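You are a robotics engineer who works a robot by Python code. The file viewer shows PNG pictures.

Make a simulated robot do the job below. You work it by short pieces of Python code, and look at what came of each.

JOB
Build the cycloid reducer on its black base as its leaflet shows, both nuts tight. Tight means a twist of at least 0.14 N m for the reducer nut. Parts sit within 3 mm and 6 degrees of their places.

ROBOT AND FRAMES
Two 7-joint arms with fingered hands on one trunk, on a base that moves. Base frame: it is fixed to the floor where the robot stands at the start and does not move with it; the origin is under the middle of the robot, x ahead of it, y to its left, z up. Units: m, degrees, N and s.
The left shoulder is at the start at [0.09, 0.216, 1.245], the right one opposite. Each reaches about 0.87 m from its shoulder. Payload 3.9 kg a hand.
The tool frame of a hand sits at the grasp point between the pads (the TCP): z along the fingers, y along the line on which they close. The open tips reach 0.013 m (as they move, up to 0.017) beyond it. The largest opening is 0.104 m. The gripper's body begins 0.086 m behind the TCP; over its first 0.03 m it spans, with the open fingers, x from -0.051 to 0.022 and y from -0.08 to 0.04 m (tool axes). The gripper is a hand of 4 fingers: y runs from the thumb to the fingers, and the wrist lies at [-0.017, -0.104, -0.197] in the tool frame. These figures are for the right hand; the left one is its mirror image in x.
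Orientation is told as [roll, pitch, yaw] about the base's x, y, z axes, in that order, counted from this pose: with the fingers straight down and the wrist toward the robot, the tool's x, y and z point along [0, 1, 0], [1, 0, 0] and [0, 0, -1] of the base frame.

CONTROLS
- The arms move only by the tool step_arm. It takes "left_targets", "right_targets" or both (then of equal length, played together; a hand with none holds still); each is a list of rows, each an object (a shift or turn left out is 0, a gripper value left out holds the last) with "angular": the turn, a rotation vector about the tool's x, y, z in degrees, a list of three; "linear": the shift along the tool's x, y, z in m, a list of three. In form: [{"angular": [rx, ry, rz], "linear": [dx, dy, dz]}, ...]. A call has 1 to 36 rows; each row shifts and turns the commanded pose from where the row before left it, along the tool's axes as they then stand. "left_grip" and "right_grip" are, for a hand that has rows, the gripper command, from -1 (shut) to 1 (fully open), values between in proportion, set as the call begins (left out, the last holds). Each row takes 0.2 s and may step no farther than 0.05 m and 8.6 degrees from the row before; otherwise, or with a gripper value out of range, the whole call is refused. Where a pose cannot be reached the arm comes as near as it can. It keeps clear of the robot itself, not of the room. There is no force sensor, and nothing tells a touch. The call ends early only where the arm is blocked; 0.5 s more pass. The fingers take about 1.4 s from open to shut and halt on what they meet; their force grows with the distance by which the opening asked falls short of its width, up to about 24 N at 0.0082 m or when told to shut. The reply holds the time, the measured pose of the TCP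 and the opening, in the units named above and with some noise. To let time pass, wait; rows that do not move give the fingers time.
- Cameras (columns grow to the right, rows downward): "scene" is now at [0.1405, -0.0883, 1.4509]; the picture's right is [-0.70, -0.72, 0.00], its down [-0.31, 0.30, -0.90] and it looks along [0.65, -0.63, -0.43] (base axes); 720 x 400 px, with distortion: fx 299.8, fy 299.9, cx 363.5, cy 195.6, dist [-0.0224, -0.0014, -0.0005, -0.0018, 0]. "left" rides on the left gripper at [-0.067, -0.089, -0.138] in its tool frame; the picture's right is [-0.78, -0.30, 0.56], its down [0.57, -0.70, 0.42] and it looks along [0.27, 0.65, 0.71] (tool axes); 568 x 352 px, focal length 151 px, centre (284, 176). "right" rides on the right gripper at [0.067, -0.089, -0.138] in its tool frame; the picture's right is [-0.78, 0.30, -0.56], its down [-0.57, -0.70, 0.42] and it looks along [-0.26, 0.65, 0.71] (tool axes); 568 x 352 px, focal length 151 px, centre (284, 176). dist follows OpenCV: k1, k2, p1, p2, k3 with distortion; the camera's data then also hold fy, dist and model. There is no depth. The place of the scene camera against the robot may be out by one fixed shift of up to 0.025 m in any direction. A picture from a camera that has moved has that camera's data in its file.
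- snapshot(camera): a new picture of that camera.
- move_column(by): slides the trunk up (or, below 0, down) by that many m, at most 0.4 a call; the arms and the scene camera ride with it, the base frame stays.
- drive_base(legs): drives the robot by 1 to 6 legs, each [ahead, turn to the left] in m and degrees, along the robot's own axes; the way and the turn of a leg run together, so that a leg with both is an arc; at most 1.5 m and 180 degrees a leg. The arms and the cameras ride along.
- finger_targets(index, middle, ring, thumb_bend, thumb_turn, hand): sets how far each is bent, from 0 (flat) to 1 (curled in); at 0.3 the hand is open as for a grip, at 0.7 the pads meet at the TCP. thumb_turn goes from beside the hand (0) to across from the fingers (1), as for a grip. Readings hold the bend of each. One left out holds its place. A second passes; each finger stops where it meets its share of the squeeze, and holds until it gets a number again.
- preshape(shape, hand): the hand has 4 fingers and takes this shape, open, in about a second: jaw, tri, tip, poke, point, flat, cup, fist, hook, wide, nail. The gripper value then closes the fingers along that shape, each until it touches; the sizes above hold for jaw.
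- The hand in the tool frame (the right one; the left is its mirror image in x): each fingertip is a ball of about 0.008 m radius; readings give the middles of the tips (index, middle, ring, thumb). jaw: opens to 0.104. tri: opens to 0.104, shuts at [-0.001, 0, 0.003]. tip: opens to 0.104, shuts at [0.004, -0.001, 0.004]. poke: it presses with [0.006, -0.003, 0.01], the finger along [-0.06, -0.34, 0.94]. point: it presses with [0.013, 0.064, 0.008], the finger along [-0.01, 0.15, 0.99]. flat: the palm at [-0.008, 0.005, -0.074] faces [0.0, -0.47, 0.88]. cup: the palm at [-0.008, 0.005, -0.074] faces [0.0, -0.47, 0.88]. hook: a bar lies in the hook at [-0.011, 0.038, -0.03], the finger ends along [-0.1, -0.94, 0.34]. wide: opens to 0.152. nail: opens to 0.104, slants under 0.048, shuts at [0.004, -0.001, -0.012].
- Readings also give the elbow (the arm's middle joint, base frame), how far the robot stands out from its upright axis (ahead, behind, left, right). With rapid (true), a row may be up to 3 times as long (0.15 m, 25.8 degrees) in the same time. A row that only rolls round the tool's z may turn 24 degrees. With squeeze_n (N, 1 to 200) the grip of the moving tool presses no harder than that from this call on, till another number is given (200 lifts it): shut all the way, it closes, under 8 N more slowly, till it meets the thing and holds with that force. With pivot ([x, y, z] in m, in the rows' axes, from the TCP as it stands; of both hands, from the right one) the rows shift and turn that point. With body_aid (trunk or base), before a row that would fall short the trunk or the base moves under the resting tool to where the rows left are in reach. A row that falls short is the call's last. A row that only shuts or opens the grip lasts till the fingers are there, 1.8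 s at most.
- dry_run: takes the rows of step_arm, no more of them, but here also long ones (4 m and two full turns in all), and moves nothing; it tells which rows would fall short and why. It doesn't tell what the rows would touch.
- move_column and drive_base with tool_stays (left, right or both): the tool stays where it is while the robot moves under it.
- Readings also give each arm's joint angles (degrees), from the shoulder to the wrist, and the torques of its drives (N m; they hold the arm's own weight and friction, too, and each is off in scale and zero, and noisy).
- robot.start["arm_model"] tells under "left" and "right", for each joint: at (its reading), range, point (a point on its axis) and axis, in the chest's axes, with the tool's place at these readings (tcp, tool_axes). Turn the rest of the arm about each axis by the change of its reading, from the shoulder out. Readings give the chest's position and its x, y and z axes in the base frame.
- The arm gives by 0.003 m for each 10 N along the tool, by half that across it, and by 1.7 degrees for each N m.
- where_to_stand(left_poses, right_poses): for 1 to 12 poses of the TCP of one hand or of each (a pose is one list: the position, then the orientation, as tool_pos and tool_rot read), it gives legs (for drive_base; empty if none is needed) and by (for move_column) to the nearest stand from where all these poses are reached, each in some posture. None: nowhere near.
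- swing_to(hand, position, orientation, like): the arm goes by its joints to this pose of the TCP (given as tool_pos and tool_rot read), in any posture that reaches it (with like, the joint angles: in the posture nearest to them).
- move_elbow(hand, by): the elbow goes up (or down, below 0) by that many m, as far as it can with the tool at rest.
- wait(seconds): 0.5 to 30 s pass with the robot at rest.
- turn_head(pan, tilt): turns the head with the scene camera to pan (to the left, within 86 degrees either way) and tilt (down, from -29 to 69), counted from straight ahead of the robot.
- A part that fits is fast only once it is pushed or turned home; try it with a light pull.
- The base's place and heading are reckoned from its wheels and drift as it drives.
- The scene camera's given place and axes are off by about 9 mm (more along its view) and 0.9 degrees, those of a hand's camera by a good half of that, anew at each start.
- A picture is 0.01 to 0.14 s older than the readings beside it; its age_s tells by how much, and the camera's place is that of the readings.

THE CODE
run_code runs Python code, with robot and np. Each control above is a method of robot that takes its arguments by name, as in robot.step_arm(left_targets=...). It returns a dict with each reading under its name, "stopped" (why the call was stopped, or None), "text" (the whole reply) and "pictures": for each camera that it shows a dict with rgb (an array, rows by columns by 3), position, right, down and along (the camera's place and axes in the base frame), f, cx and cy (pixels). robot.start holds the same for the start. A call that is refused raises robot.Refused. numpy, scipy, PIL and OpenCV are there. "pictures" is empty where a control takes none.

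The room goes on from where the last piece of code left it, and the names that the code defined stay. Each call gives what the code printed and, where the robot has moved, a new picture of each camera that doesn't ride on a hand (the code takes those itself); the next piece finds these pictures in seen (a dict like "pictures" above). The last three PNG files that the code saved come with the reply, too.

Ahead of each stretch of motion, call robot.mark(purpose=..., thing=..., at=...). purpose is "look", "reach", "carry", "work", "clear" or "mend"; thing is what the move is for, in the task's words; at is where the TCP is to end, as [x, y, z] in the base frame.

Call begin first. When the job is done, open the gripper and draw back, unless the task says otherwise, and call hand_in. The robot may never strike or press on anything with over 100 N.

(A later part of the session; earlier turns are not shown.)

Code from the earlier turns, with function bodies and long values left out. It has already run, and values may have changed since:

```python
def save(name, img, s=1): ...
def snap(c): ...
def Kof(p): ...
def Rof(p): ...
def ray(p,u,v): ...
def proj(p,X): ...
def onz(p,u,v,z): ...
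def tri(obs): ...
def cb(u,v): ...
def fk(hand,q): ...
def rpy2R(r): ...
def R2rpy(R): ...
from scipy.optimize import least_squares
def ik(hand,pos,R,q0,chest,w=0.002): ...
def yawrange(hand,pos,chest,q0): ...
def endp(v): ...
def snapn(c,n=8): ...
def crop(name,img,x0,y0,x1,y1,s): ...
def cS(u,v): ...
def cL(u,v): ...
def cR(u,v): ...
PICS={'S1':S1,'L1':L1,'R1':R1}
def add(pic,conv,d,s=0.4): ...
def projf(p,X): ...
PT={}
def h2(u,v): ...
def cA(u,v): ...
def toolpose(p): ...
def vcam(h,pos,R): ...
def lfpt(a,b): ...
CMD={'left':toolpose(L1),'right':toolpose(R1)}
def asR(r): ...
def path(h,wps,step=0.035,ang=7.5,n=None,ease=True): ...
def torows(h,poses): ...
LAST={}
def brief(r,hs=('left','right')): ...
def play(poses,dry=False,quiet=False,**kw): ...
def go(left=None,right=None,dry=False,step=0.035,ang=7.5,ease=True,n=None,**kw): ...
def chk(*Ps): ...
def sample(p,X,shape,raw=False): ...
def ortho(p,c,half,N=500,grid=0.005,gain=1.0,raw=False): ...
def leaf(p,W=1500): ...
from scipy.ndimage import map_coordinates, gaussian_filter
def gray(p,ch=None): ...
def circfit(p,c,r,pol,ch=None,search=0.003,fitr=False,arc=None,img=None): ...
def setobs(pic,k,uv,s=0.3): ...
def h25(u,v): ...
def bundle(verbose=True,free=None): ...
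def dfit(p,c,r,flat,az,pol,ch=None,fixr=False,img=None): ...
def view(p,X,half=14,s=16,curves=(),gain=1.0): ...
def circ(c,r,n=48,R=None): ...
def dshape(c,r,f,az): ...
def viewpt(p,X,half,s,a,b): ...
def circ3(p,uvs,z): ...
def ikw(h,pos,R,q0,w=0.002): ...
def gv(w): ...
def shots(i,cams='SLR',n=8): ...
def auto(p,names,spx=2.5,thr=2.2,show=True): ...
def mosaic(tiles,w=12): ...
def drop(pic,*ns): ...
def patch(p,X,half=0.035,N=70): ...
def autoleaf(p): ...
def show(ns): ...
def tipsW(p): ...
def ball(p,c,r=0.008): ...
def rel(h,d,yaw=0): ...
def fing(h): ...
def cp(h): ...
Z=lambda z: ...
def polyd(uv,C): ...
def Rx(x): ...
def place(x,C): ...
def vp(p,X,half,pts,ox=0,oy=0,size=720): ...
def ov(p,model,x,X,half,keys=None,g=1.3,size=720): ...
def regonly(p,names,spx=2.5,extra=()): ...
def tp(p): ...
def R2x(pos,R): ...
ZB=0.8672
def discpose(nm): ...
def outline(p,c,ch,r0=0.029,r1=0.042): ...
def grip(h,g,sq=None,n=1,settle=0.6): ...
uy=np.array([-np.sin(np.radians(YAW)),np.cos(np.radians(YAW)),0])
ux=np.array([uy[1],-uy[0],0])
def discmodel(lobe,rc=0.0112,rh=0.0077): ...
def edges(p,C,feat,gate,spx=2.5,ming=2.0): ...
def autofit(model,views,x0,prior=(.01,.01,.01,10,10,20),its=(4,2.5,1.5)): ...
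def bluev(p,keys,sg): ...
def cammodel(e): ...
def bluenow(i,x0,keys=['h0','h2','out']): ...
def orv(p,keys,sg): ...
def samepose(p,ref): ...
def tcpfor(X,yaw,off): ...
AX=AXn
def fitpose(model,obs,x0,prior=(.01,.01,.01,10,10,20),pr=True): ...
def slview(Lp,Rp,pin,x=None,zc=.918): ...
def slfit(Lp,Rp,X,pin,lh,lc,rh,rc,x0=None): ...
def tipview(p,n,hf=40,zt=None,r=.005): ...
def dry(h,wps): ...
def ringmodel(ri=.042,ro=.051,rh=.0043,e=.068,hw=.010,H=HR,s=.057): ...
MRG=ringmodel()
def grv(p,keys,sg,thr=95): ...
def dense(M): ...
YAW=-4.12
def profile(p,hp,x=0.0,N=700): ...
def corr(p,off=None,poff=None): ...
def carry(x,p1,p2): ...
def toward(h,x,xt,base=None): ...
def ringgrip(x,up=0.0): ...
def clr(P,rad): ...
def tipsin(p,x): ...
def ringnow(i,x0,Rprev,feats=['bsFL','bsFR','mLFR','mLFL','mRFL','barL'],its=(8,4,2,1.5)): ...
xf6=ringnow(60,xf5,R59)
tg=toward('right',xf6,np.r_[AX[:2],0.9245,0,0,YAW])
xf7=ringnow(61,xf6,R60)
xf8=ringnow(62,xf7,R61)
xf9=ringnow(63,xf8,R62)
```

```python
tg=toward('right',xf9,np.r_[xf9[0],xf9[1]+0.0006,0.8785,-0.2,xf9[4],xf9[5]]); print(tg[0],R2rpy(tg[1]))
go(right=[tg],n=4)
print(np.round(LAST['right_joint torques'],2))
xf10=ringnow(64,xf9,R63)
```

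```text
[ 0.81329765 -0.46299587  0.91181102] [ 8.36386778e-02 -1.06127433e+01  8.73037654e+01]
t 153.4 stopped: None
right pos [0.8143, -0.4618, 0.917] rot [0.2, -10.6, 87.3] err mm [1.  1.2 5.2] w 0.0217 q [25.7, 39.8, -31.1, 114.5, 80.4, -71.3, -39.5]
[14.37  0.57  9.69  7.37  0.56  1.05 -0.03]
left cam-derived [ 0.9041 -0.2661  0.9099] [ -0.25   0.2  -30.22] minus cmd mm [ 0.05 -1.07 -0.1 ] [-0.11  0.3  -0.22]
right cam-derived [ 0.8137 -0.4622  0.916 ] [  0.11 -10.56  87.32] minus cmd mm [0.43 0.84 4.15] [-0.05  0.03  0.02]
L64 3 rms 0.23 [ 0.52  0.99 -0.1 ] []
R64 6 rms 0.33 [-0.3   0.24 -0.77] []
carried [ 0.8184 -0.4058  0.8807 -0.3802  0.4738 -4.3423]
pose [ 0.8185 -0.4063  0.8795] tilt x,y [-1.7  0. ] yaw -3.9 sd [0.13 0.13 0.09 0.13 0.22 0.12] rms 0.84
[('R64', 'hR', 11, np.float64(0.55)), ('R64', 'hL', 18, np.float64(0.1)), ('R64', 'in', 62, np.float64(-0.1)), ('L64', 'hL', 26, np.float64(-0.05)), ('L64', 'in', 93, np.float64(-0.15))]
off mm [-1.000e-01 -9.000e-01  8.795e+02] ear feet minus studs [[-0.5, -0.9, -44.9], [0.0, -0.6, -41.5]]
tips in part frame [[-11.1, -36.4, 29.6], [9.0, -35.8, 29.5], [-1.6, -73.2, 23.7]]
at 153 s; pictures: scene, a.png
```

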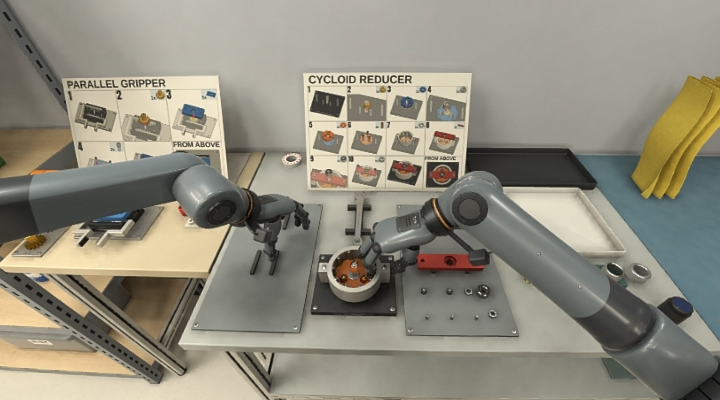

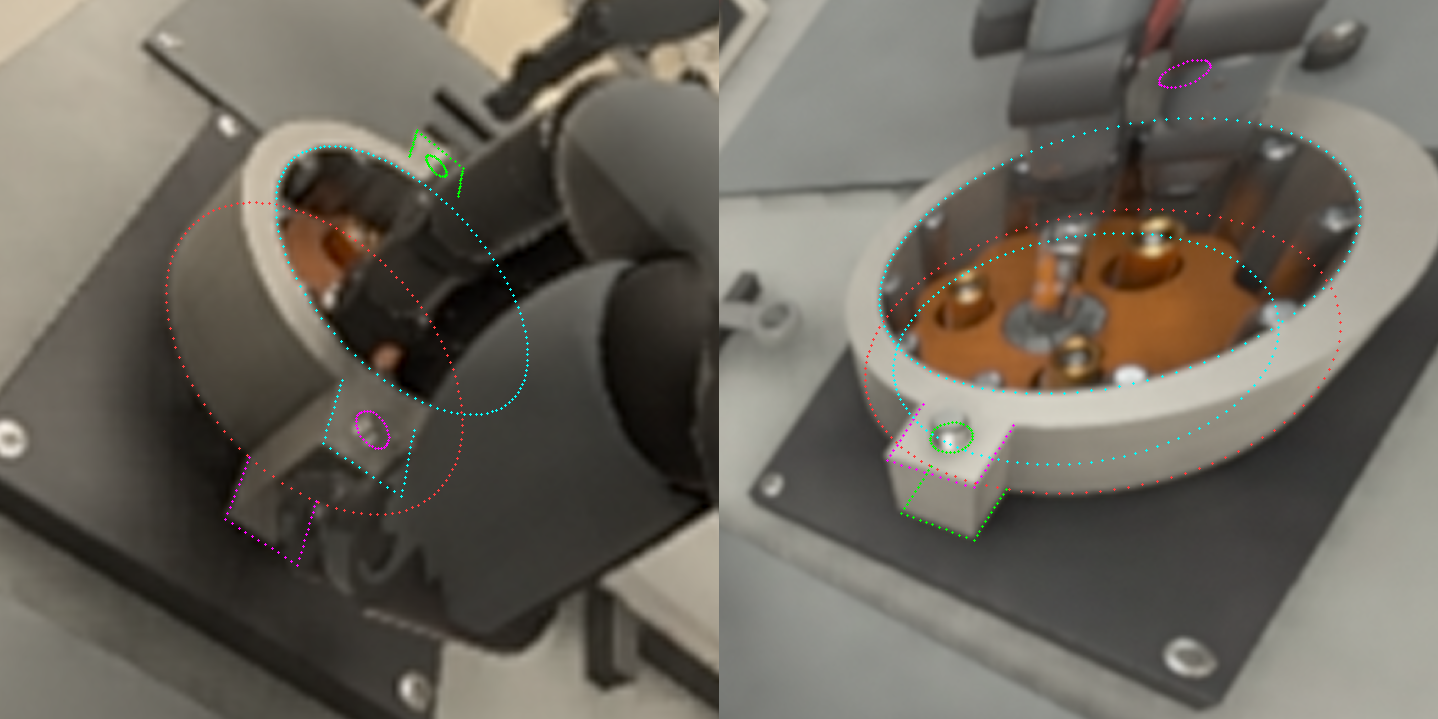

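```python
robot.mark(purpose='clear',thing='ring',at=list(map(float,CMD['right'][0])))
grip('right',gv(0.034),settle=0)
print(np.round(LAST['right_joint torques'],2))
Lp,Rp=shots(65,'LR',4); regonly(Lp,['bsBL','bsFL','bsFR','mLFR']); regonly(Rp,['bsFL','bsFR','mLFR','mLFL','mRFL','barL'])
xs=np.r_[AX[:2],ZB,0,0,YAW]
save('a.png',np.hstack([ov(Rp,dense(MRG),xs,xs[:3]+[0,-.02,.02],65,['hL','hR','in','bot','eLt','eRb','eRt']),ov(Lp,dense(MRG),xs,xs[:3]+[-.01,.02,.02],110,['hL','hR','in','bot','eLb','eLt'])]))
```

```text
t 154.8 stopped: None
right pos [0.8139, -0.4614, 0.9169] rot [0.2, -10.6, 87.3] err mm [0.6 1.6 5.1] w 0.0336 q [25.7, 39.7, -31.2, 114.4, 80.4, -71.3, -39.6]
tips [[0.0093, 0.0251, 0.0043], [-0.0114, 0.0247, 0.0044], [-0.0303, -0.008, -0.0551], [-0.0007, -0.0246, 0.0031]] bend [0.56, 0.57, 0.96, 0.56, 1.0] tq [12.76, 2.79, 8.5, 5.71, -0.14, 0.56, -0.1]
[12.76  2.79  8.5   5.71 -0.14  0.56 -0.1 ]
left cam-derived [ 0.9049 -0.2647  0.9103] [ -0.12   0.11 -30.32] minus cmd mm [0.93 0.29 0.29] [-0.05  0.15 -0.32]
right cam-derived [ 0.8134 -0.4616  0.9158] [  0.12 -10.57  87.33] minus cmd mm [0.08 1.37 3.94] [-0.05  0.04  0.04]
L65 3 rms 0.19 [-0.68 -0.1   0.27] []
R65 5 rms 0.32 [-0.44  0.15 -0.74] []
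at 155 s; pictures: scene, a.png
```

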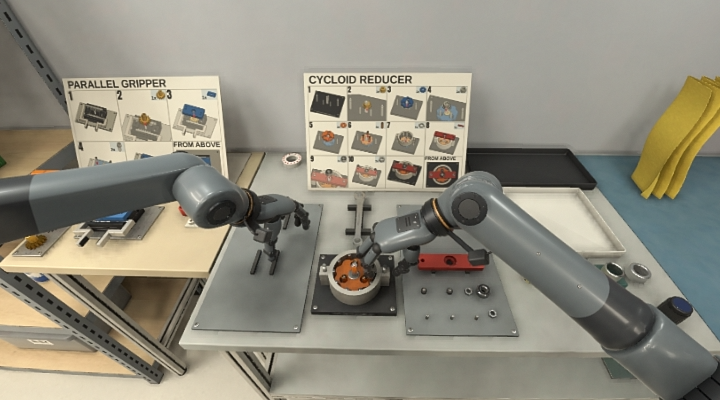

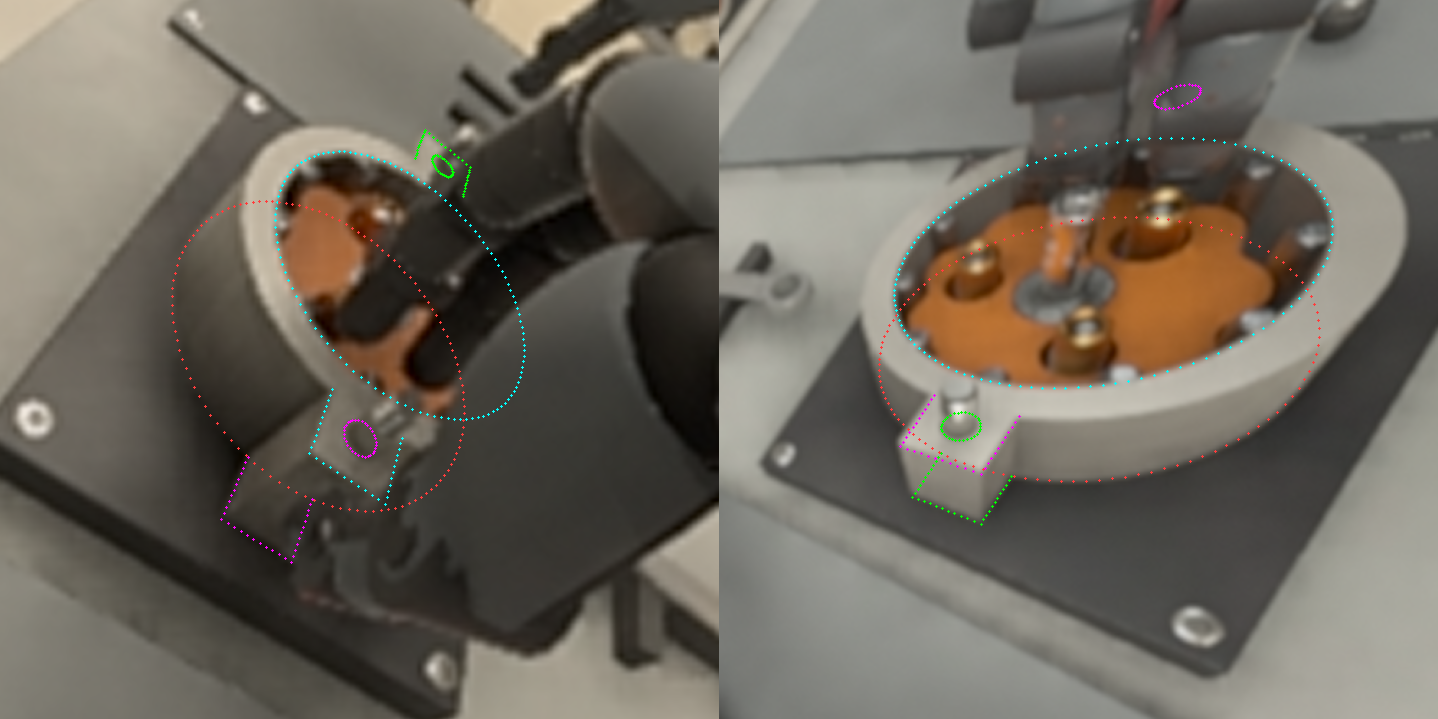

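```python
BC=(PT['barL']+PT['barR'])/2; d=PT['barL']-PT['barR']; byaw=np.degrees(np.arctan2(-d[0],d[1])); print(BC,byaw,np.linalg.norm(d))
p0=CMD['right'][0]
W=[(p0+[0,0,.022],None),(p0+[0.002,-0.008,.048],[0,-6,80]),(np.r_[BC[0]-0.01,-0.54,0.962],40),(np.r_[BC[:2],0.925],byaw)]
dry('right',W+[(np.r_[BC[:2],0.881],byaw)])
print([k for k in PICS if k.startswith('R')])
save('a.png',np.hstack([np.clip(R65['f32'],0,255).astype(np.uint8),np.clip(L65['f32'],0,255).astype(np.uint8)]),1.3)
```

```text
[ 0.84956881 -0.60332458  0.87797297] -4.195650615822095 0.11345017938901956
every row is in reach
['R1', 'R2', 'R3', 'R4', 'R5', 'R6', 'R7', 'R8', 'R9', 'R10', 'R11', 'R13', 'R14', 'R15', 'R16', 'R17', 'R18', 'R19', 'R20', 'R21', 'R22', 'R23', 'R24', 'R25', 'R26', 'R28', 'R29', 'R30', 'R31', 'R33', 'R34', 'R35', 'R36', 'R37', 'R38', 'R39', 'R40', 'R41', 'R42', 'R43', 'R44', 'R45', 'R46', 'R47', 'R48', 'R49', 'R51', 'R52', 'R53', 'R54', 'R55', 'R56', 'R57', 'R58', 'R59', 'R60', 'R61', 'R62', 'R63', 'R64', 'R65']
at 155 s; pictures: scene, a.png
```

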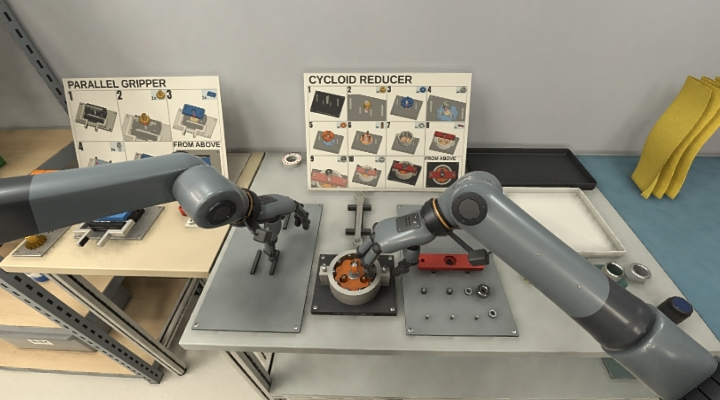

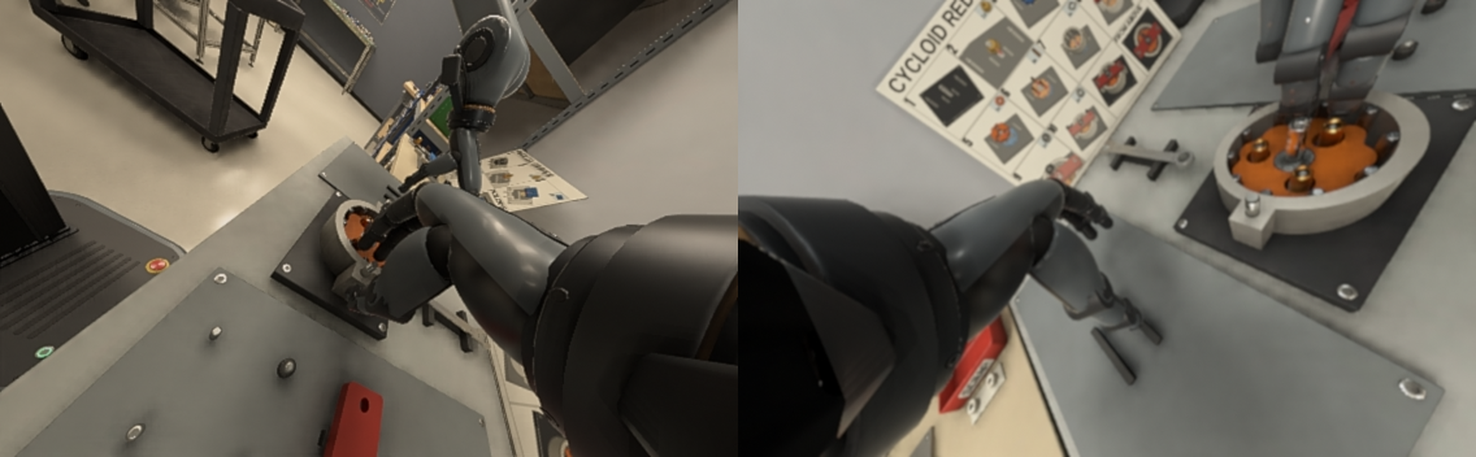

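```python
robot.mark(purpose='clear',thing='ring',at=list(map(float,W[1][0])))
go(right=W[:2],quiet=True)
robot.mark(purpose='reach',thing='red bar',at=[float(BC[0]),float(BC[1]),0.881])
go(right=W[2:],right_grip=gv(0.056)); fing('right')
Sp,Lp,Rp=shots(66,'SLR',6)
regonly(Rp,['bsFL','bsFR','bsBR','mRFL','mRFR','barL','barR']); regonly(Lp,['bsBL','bsFL','bsFR','mLFR'])
save('a.png',np.clip(Rp['f32'],0,255).astype(np.uint8),2.4)
save('b.png',np.hstack([ortho(Rp,BC,0.08,700,0.01,1.3),ortho(Sp,BC,0.08,700,0.01,1.3)]))
```

```text
t 159.0 stopped: None
right pos [0.8485, -0.6013, 0.9283] rot [0.2, 0.1, -4.1] err mm [-1.1  2.   3.3] w 0.0533 q [13.4, 40.2, -30.8, 126.3, 15.2, -85.8, 50.2]
tips [[0.0097, 0.0348, 0.0039], [-0.0104, 0.036, 0.0046], [-0.0305, -0.0068, -0.0536], [0.0009, -0.0356, 0.0031]] bend [0.49, 0.48, 0.95, 0.51, 1.0] tq [10.4, 3.3, 7.27, 6.22, -1.31, 0.52, -0.15]
left cam-derived [ 0.905  -0.2647  0.9103] [ -0.12   0.1  -30.33] minus cmd mm [1.04 0.27 0.3 ] [-0.05  0.15 -0.33]
right cam-derived [ 0.8491 -0.6011  0.9284] [ 0.26  0.03 -4.17] minus cmd mm [-0.5   2.18  3.36] [0.26 0.01 0.02]
R66 4 rms 0.23 [-0.04 -0.33 -0.44] []
L66 3 rms 0.18 [-0.64 -0.05  0.25] []
at 159 s; pictures: scene, a.png, b.png
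```

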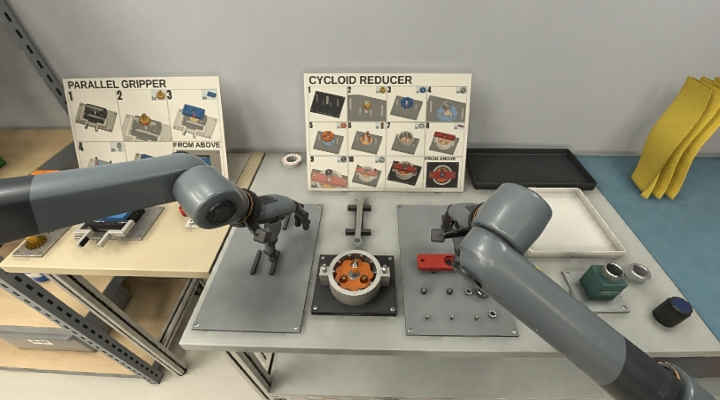

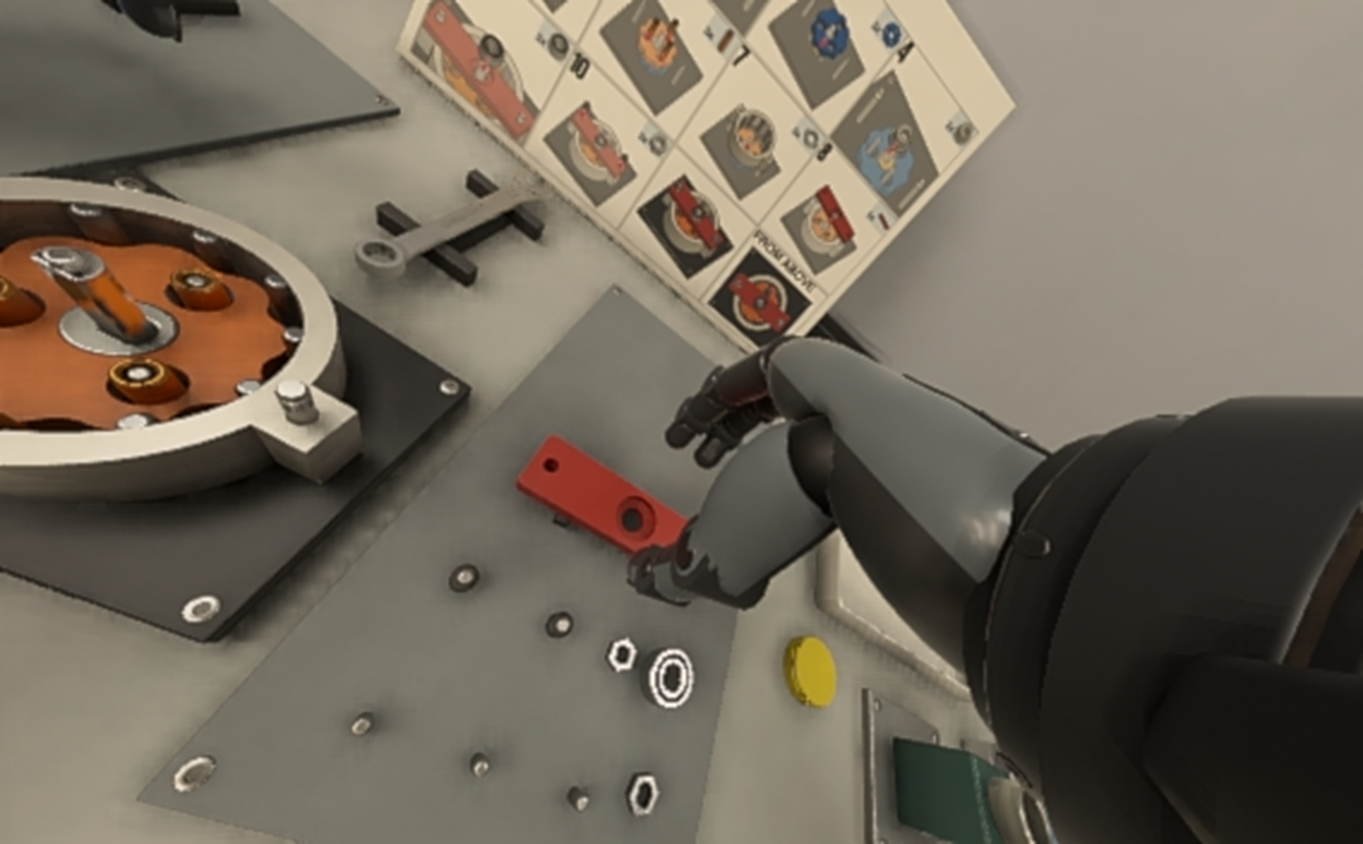

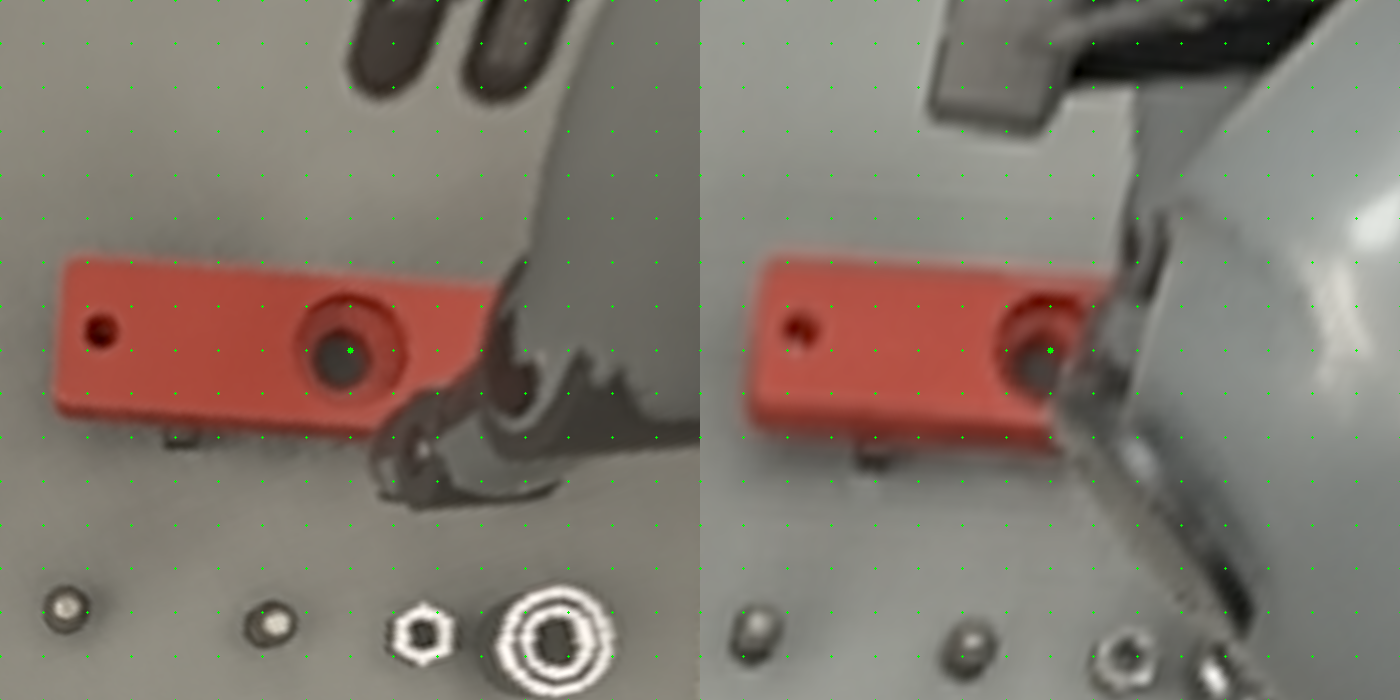

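```python
def seg(a,b,n): return np.linspace(a,b,n)
def mkbar(hw=.017,hl=.067,T=.009,rr=.0125,rd=.005,rh=.0065):
    M={'hL':circ([0,.057,0],.0041,32),'hR':circ([0,-.057,0],.0041,32),'rec':circ([0,0,0],rr,48),'thr':circ([0,0,-rd],rh,32)}
    rect=lambda z:np.vstack([seg([hw,hl-.002,z],[hw,-hl+.002,z],50),seg([hw-.002,-hl,z],[-hw+.002,-hl,z],12),seg([-hw,-hl+.002,z],[-hw,hl-.002,z],50),seg([-hw+.002,hl,z],[hw-.002,hl,z],12)])
    M['top']=rect(0); M['bot']=rect(-T); return M
MB=mkbar(); xb=np.r_[BC,0,0,byaw]
save('a.png',np.hstack([ov(R66,MB,xb,BC+[0,.025,0],42,['hL','top','rec','bot','thr']),ov(R66,MB,xb,BC+[0,.025,0],42,['hR'])]))
save('b.png',np.hstack([ov(L66,MB,xb,BC+[0,.0,0],42,['hL','top','rec','bot','hR']),ov(R44,MB,xb,BC+[0,.0,0],70,['hL','top','rec','bot','hR','thr'])]))
```

```text
at 159 s; pictures: a.png, b.png
```

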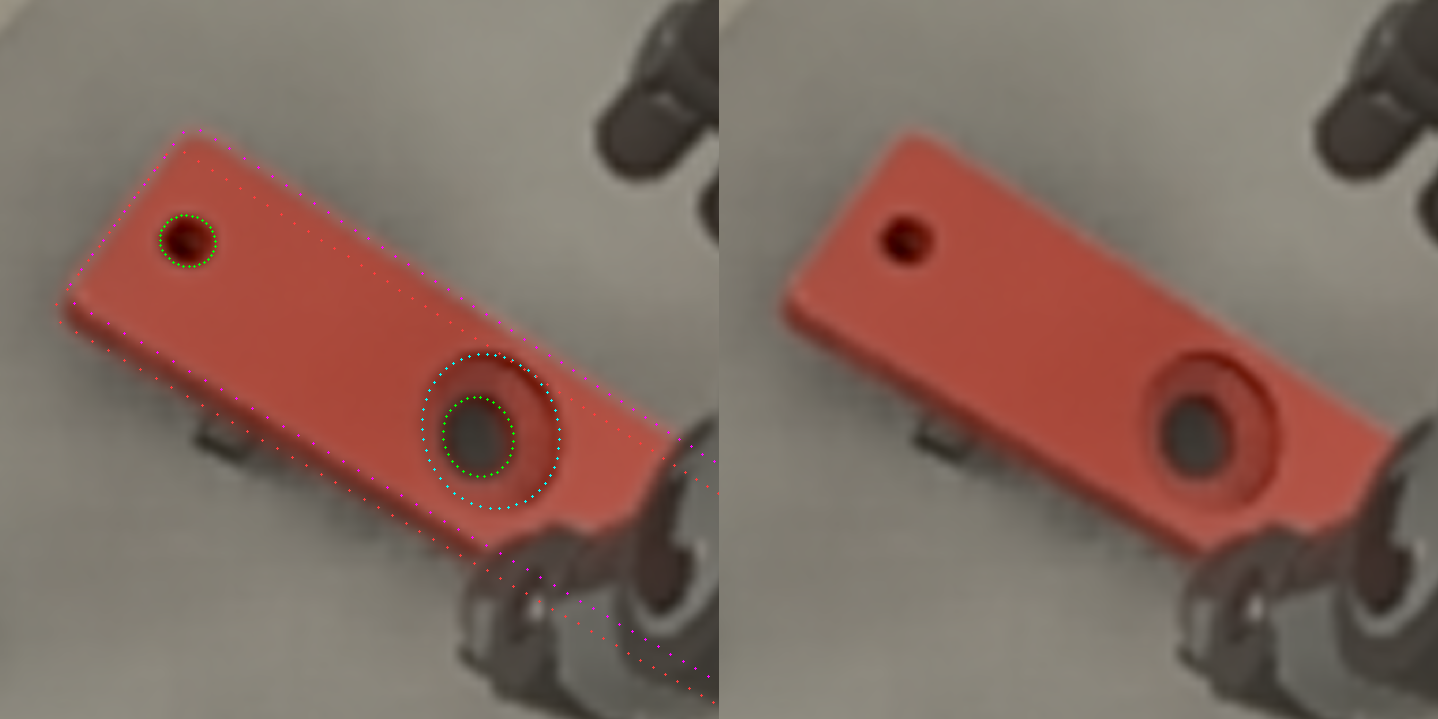

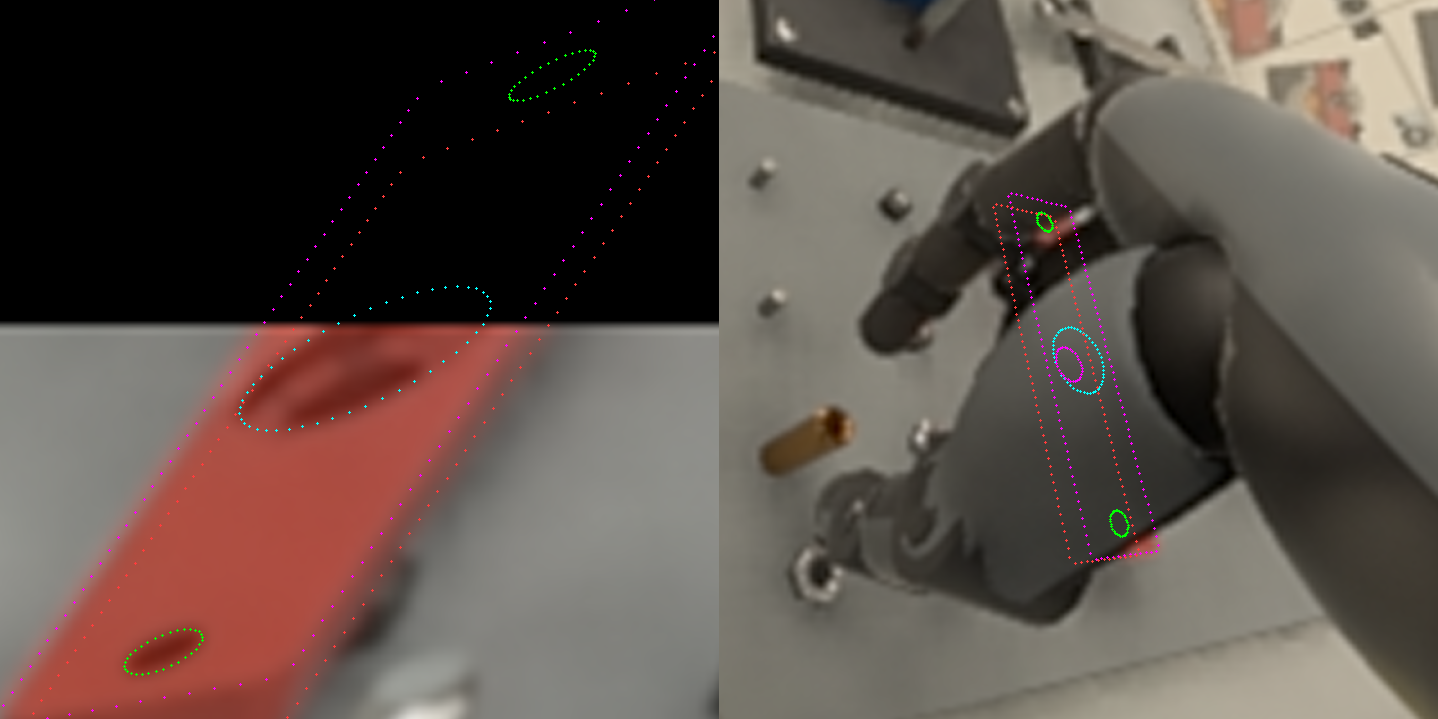

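```python
MB=mkbar(T=.008,hw=.0168)
go(right=[(np.r_[BC[0]+.0005,BC[1]-.001,0.8795],byaw)],n=5)
Rp,=shots(67,'R',4); regonly(Rp,['bsFL','bsFR','bsBR','mRFL','mRFR','barL']); tipsin(Rp,xb)
save('a.png',np.hstack([ov(Rp,MB,xb,BC+[0,.015,0],55,['hL','top','rec','bot','thr'])]))
```

```text
t 160.4 stopped: None
right pos [0.8501, -0.6025, 0.8826] rot [0.2, 0.2, -4.2] err mm [0.  1.8 3.1] w 0.0533 q [10.2, 39.5, -33.6, 121.7, 11.1, -78.8, 50.6]
right cam-derived [ 0.85   -0.6026  0.8816] [ 0.24  0.08 -4.13] minus cmd mm [-0.07  1.7   2.11] [0.24 0.06 0.07]
R67 3 rms 0.33 [-0.1   0.08 -0.29] []
tips in part frame [[35.1, 10.6, -5.1], [36.3, -9.5, -5.9], [-35.3, 1.7, -4.2]]
at 160 s; pictures: scene, a.png
```

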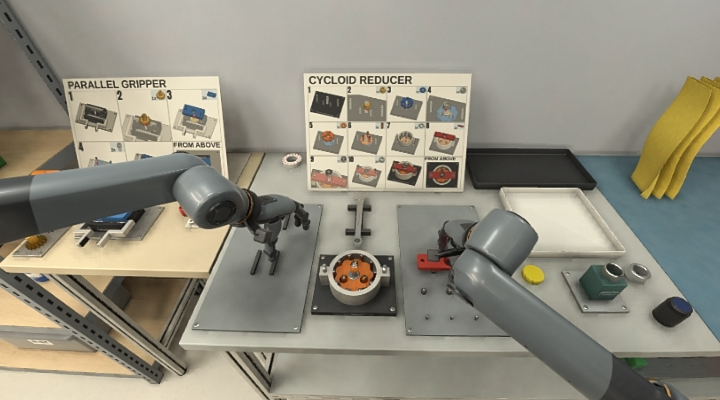

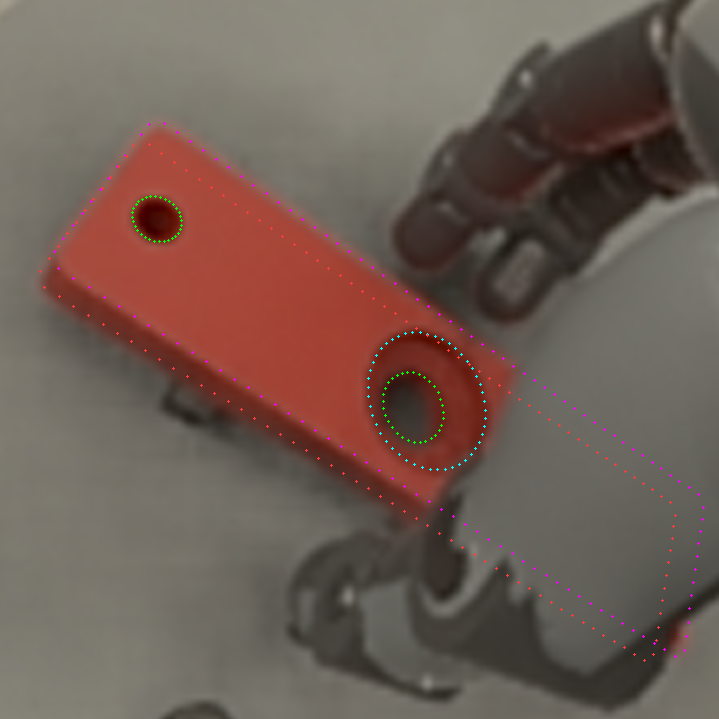

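```python
grip('right',-1,12)
Rp,=shots(68,'R',4); samepose(Rp,R67)
def redv(p,keys,sg,inner=False):
    f=p['f32']; r=f[...,0]-(f[...,1]+f[...,2])/2
    return (p,keys,f[...,0] if inner else r,r>45,sg)
xb1=autofit(MB,[redv(Rp,['hL','rec'],.4,True)],xb,prior=(.003,.003,.001,2,2,5)); tipsin(Rp,xb1)
save('a.png',np.hstack([ov(Rp,MB,xb1,BC+[0,.015,0],55,['hL','top','rec','bot','thr'])]))
```

```text
t 162.6 stopped: None
right pos [0.8501, -0.6026, 0.8828] rot [0.2, 0.1, -4.2] err mm [0.  1.7 3.3] w 0.0269 q [10.2, 39.5, -33.6, 121.8, 11.0, -78.9, 50.6]
tips [[0.0092, 0.02, 0.0042], [-0.0108, 0.0201, 0.0034], [-0.0301, -0.0055, -0.0635], [0.0006, -0.0259, 0.0027]] bend [0.6, 0.6, 1.0, 0.59, 1.0] tq [10.33, 2.64, 7.45, 6.96, -1.31, 0.47, -0.12]
right cam-derived [ 0.85   -0.6028  0.8818] [ 0.22  0.06 -4.14] minus cmd mm [-0.03  1.56  2.25] [0.23 0.04 0.06]
pose [ 0.8502 -0.604   0.876 ] tilt x,y [-4.4  4.2] yaw -6.4 sd [0.34 0.15 0.49 1.01 1.01 0.71] rms 0.56
[('R68', 'hL', 32, np.float64(0.06)), ('R68', 'rec', 35, np.float64(-0.05))]
tips in part frame [[19.3, 11.6, -1.2], [20.2, -8.4, -2.1], [-26.2, 1.2, -3.5]]
at 163 s; pictures: scene, a.png
```

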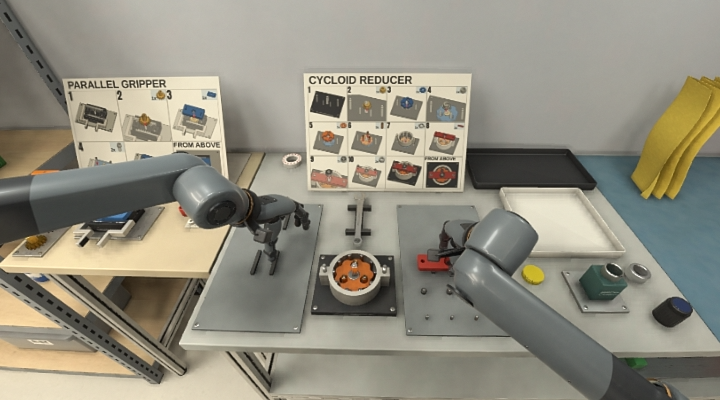

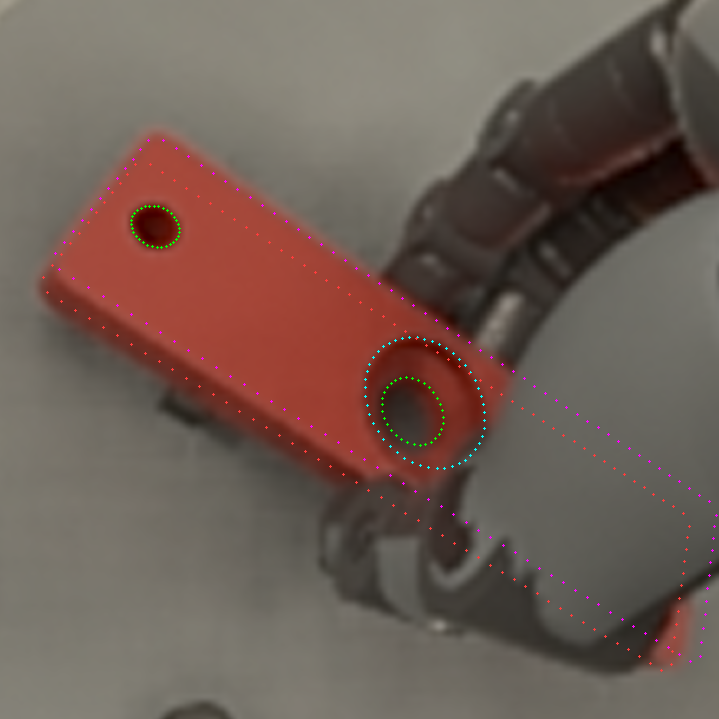

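```python
def edges_open(p,C,feat,gate,inward,spx=2.5,ming=2.0):
    q=corr(p); uv=projf(q,C); t=np.gradient(uv,axis=0); t/=np.linalg.norm(t,axis=1)[:,None]; n=np.c_[-t[:,1],t[:,0]]
    n*=np.sign(((projf(q,C+inward*.001)-uv)*n).sum(1))[:,None]
    s=np.arange(-spx-1,spx+1.01,.25); out=[]; H,W_=feat.shape
    for u,m in zip(uv,n):
        P=u+s[:,None]*m
        if P.min()<2 or P[:,0].max()>W_-3 or P[:,1].max()>H-3: continue
        v=map_coordinates(feat,[P[:,1],P[:,0]],order=1); d=np.gradient(gaussian_filter(v,2))*4; i=d[4:-4].argmax()+4
        if d[i]<ming or i in(4,len(s)-5): continue
        o=.5*(d[i-1]-d[i+1])/(d[i-1]-2*d[i]+d[i+1]+1e-9); e=u+(s[i]+o*.25)*m; g=e+2*m
        if gate[int(round(g[1])),int(round(g[0]))]: out.append(e)
    return out
def mkbar2(hw=.0168,hl=.067,T=.008):
    M=mkbar(hw,hl,T); IN={}
    for nm,sx,z in (('ft',1,0),('fb',1,-T),('nt',-1,0),('nb',-1,-T)):
        M[nm]=seg([sx*hw,hl-.004,z],[sx*hw,-hl+.004,z],60); IN[nm]=np.array([-sx,0,0.])
    for nm,sy,z in (('lt',1,0),('lb',1,-T),('rt',-1,0),('rb',-1,-T)):
        M[nm]=seg([hw-.003,sy*hl,z],[-hw+.003,sy*hl,z],16); IN[nm]=np.array([0,-sy,0.])
    return M,IN
MB,INB=mkbar2()
def barobs(p,x,spx,keys):
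    f=p['f32']; r=f[...,0]-(f[...,1]+f[...,2])/2; ob=[]
    for k in keys:
        C=place(x,MB[k])
        if k in INB:
            inner=k in ('nt',) or (k=='lt' and p['cam']!='right')
            e=edges_open(p,C,f[...,0] if inner else r,r>(60 if inner else 35),Rx(x)@INB[k],spx,3.0)
        else: e=edges(p,C,f[...,0],r>45,spx)
        if len(e)>2: ob.append((p,k,e,.4 if p['cam']=='right' else .7))
    return ob
def barfit(views,x0,prior=(.005,.005,.003,5,5,8),its=(4,2.5,1.5)):
    x=np.array(x0,float)
    for i,spx in enumerate(its):
        ob=sum([barobs(p,x,spx,ks) for p,ks in views],[]); x=fitpose(MB,ob,x,prior,pr=i==len(its)-1)
    print([(o[0]['name'],o[1],len(o[2]),float(polyd(np.array(o[2]),projf(corr(o[0]),place(x,MB[o[1]]))).mean().round(2))) for o in ob]); return x
KR=['hL','rec','ft','nt','nb','lt','rt']
for p in (R66,R67,R68): x=barfit([(p,KR)],xb)
barfit([(R67,KR)],xb,prior=(1e-5,1e-5,1e-5,.01,.01,.01))
save('a.png',ov(R68,MB,x,BC+[0,.015,0],55,['hL','top','rec','bot','thr']))
```

```text
pose [ 0.8496 -0.6033  0.878 ] tilt x,y [0. 0.] yaw -4.2 sd [0. 0. 0. 0. 0. 0.] rms 1.11
[('R66', 'hL', 32, -0.22), ('R66', 'rec', 35, 0.51), ('R66', 'ft', 46, 0.01), ('R66', 'nt', 34, 0.21), ('R66', 'nb', 34, 0.59), ('R66', 'lt', 16, 0.0)]
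pose [ 0.8496 -0.6033  0.878 ] tilt x,y [0. 0.] yaw -4.2 sd [0. 0. 0. 0. 0. 0.] rms 1.28
[('R67', 'hL', 32, -0.18), ('R67', 'rec', 38, 0.37), ('R67', 'ft', 38, 0.05), ('R67', 'nt', 33, -0.02), ('R67', 'nb', 23, -0.24), ('R67', 'lt', 16, -0.09)]
pose [ 0.8496 -0.6033  0.878 ] tilt x,y [0. 0.] yaw -4.2 sd [0. 0. 0. 0. 0. 0.] rms 1.92
[('R68', 'hL', 32, -0.24), ('R68', 'rec', 35, -0.28), ('R68', 'ft', 38, -0.28), ('R68', 'nt', 4, 0.14), ('R68', 'nb', 9, 0.96), ('R68', 'lt', 16, -0.03), ('R68', 'rt', 5, -0.22)]
pose [ 0.8496 -0.6033  0.878 ] tilt x,y [0. 0.] yaw -4.2 sd [0. 0. 0. 0. 0. 0.] rms 1.28
[('R67', 'hL', 32, -0.18), ('R67', 'rec', 38, 0.37), ('R67', 'ft', 38, 0.05), ('R67', 'nt', 33, -0.02), ('R67', 'nb', 23, -0.24), ('R67', 'lt', 16, -0.09)]
at 163 s; pictures: a.png
```

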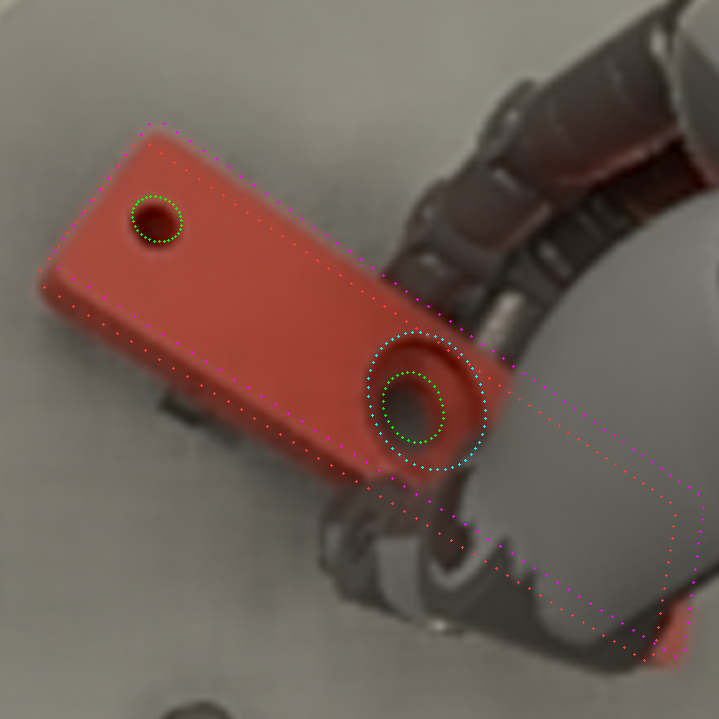

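```python
def lined(uv,C):
    A=C[:-1];d=C[1:]-A; t=np.clip(((uv[:,None]-A)*d).sum(2)/((d*d).sum(1)+1e-12),0,1); D=uv[:,None]-(A+t[...,None]*d); i=np.linalg.norm(D,axis=2).argmin(1); k=np.arange(len(uv))
    return (d[i,0]*D[k,i,1]-d[i,1]*D[k,i,0])/np.linalg.norm(d[i],axis=1)
def fitp2(model,opens,obs,x0,prior,pr=True,xp=None):
    x0=np.array(x0,float); xp=x0 if xp is None else xp; Q=[(corr(p),k,np.array(uv,float),s) for p,k,uv,s in obs]; sc=np.array([.001]*3+[1]*3)
    def res(y):
        x=x0+y*sc
        return np.concatenate([(lined if k in opens else polyd)(uv,projf(q,place(x,model[k])))/s for q,k,uv,s in Q]+[(x-xp)/prior])
    s=least_squares(res,np.zeros(6),loss='soft_l1',f_scale=1.5); x=x0+s.x*sc; sd=np.sqrt(np.diag(np.linalg.inv(s.jac.T@s.jac)))
    if pr: print('pose',x[:3].round(4),'tilt x,y',x[3:5].round(1),'yaw',x[5].round(1),'sd',sd.round(2),'rms',np.sqrt(np.mean(s.fun**2)).round(2))
    return x
def barfit(views,x0,prior=(.005,.005,.003,5,5,8),its=(4,2.5,1.5)):
    x=np.array(x0,float)
    for i,spx in enumerate(its):
        ob=sum([barobs(p,x,spx,ks) for p,ks in views],[]); x=fitp2(MB,INB,ob,x,prior,pr=i==len(its)-1,xp=np.array(x0))
    print([(o[0]['name'],o[1],len(o[2]),float((lined if o[1] in INB else polyd)(np.array(o[2]),projf(corr(o[0]),place(x,MB[o[1]]))).mean().round(2))) for o in ob]); return x
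for p in (R66,R67): barfit([(p,KR)],xb,prior=(1e-5,1e-5,1e-5,.01,.01,.01),its=(2,))
for p in (R66,R67,R68): x=barfit([(p,KR)],xb)
```

```text
pose [ 0.8496 -0.6033  0.878 ] tilt x,y [-0. -0.] yaw -4.2 sd [0.01 0.01 0.01 0.01 0.01 0.01] rms 1.35
[('R66', 'hL', 32, -0.22), ('R66', 'rec', 38, 0.27), ('R66', 'ft', 46, -0.12), ('R66', 'nt', 35, 0.41), ('R66', 'nb', 35, -0.67), ('R66', 'lt', 16, -0.04)]
pose [ 0.8495 -0.6033  0.878 ] tilt x,y [-0. -0.] yaw -4.2 sd [0.02 0.01 0.01 0.01 0.01 0.01] rms 1.24
[('R67', 'hL', 32, -0.18), ('R67', 'rec', 38, 0.38), ('R67', 'ft', 38, -0.1), ('R67', 'nt', 33, 0.52), ('R67', 'nb', 19, 1.11), ('R67', 'lt', 16, -0.2)]
pose [ 0.8496 -0.6034  0.8777] tilt x,y [-3.3 -4.5] yaw -5.4 sd [0.26 0.12 0.55 1.08 0.73 0.45] rms 0.94
[('R66', 'hL', 32, -0.22), ('R66', 'rec', 35, 0.37), ('R66', 'ft', 45, 0.2), ('R66', 'nt', 34, 0.12), ('R66', 'nb', 34, -0.45), ('R66', 'lt', 16, 0.13)]
pose [ 0.8491 -0.6033  0.8782] tilt x,y [ 1.  -1.8] yaw -3.4 sd [0.28 0.1  0.45 0.68 0.46 0.4 ] rms 0.85
[('R67', 'hL', 32, -0.25), ('R67', 'rec', 38, 0.33), ('R67', 'ft', 38, -0.03), ('R67', 'nt', 34, -0.08), ('R67', 'nb', 20, 0.65), ('R67', 'lt', 16, -0.18)]
pose [ 0.8471 -0.6034  0.8792] tilt x,y [ 1.  -0.5] yaw -3.6 sd [0.25 0.1  0.4  0.43 0.49 0.27] rms 0.98
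[('R68', 'hL', 32, -0.25), ('R68', 'rec', 32, 0.24), ('R68', 'ft', 37, -0.06), ('R68', 'nt', 29, -0.04), ('R68', 'nb', 26, 0.57), ('R68', 'lt', 16, -0.22), ('R68', 'rt', 5, -0.1)]
at 163 s; pictures: none, as the robot has not moved
```

```python
xb1=np.r_[BC[0]-.0014,BC[1],BC[2],0,0,byaw+.2]
tg=toward('right',xb1,np.r_[AX[:2],0.9405,0,0,YAW]); p0=CMD['right'][0]
W=[(p0+[0,0,.02],None),(np.r_[p0[0]-.008,p0[1]+.02,tg[0][2]+.003],None),(np.r_[tg[0][0]-.003,tg[0][1]-.08,tg[0][2]+.006],tg[1]),tg]
if dry('right',W):
    robot.mark(purpose='carry',thing='red bar',at=list(map(float,tg[0])))
    go(right=W); fing('right')
    Lp,Rp=shots(69,'LR',4); regonly(Lp,['bsBL','bsFL','bsFR','mLFR']); regonly(Rp,['bsBL','bsFL','bsFR','mLFR','mLFL','mRFL'])
    x1=carry(xb1,R68,Rp); print(x1.round(4))
    save('a.png',np.hstack([ov(Rp,MB,x1,x1[:3]+[0,.02,-.01],60,['hL','top','rec','bot']),ov(Lp,MB,x1,x1[:3]+[0,.01,-.01],110,['hL','top','rec','bot','hR'])]))
```

```text
every row is in reach
t 164.9 stopped: None
right pos [0.8221, -0.406, 0.9452] rot [0.2, 0.1, -4.2] err mm [1.5 0.4 3.2] w 0.0269 q [30.9, 18.0, -54.0, 117.2, 2.1, -102.3, 66.4]
tips [[0.0092, 0.02, 0.0042], [-0.0108, 0.0201, 0.0034], [-0.0303, -0.0044, -0.0644], [0.0006, -0.0259, 0.0027]] bend [0.6, 0.6, 1.0, 0.59, 1.0] tq [11.99, -3.57, 6.84, 6.89, -1.49, 0.4, -0.09]
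left cam-derived [ 0.9051 -0.2647  0.9104] [ -0.12   0.1  -30.33] minus cmd mm [1.15 0.27 0.4 ] [-0.05  0.15 -0.33]
right cam-derived [ 0.8208 -0.4044  0.9439] [ 0.14  0.05 -4.08] minus cmd mm [0.25 2.03 1.84] [0.14 0.04 0.24]
L69 3 rms 0.15 [-0.6  -0.03  0.17] []
R69 5 rms 0.14 [ 0.07 -0.4  -0.05] []
[ 0.8191 -0.4056  0.9405 -0.1135 -0.0351 -3.9722]
at 165 s; pictures: scene, a.png
```

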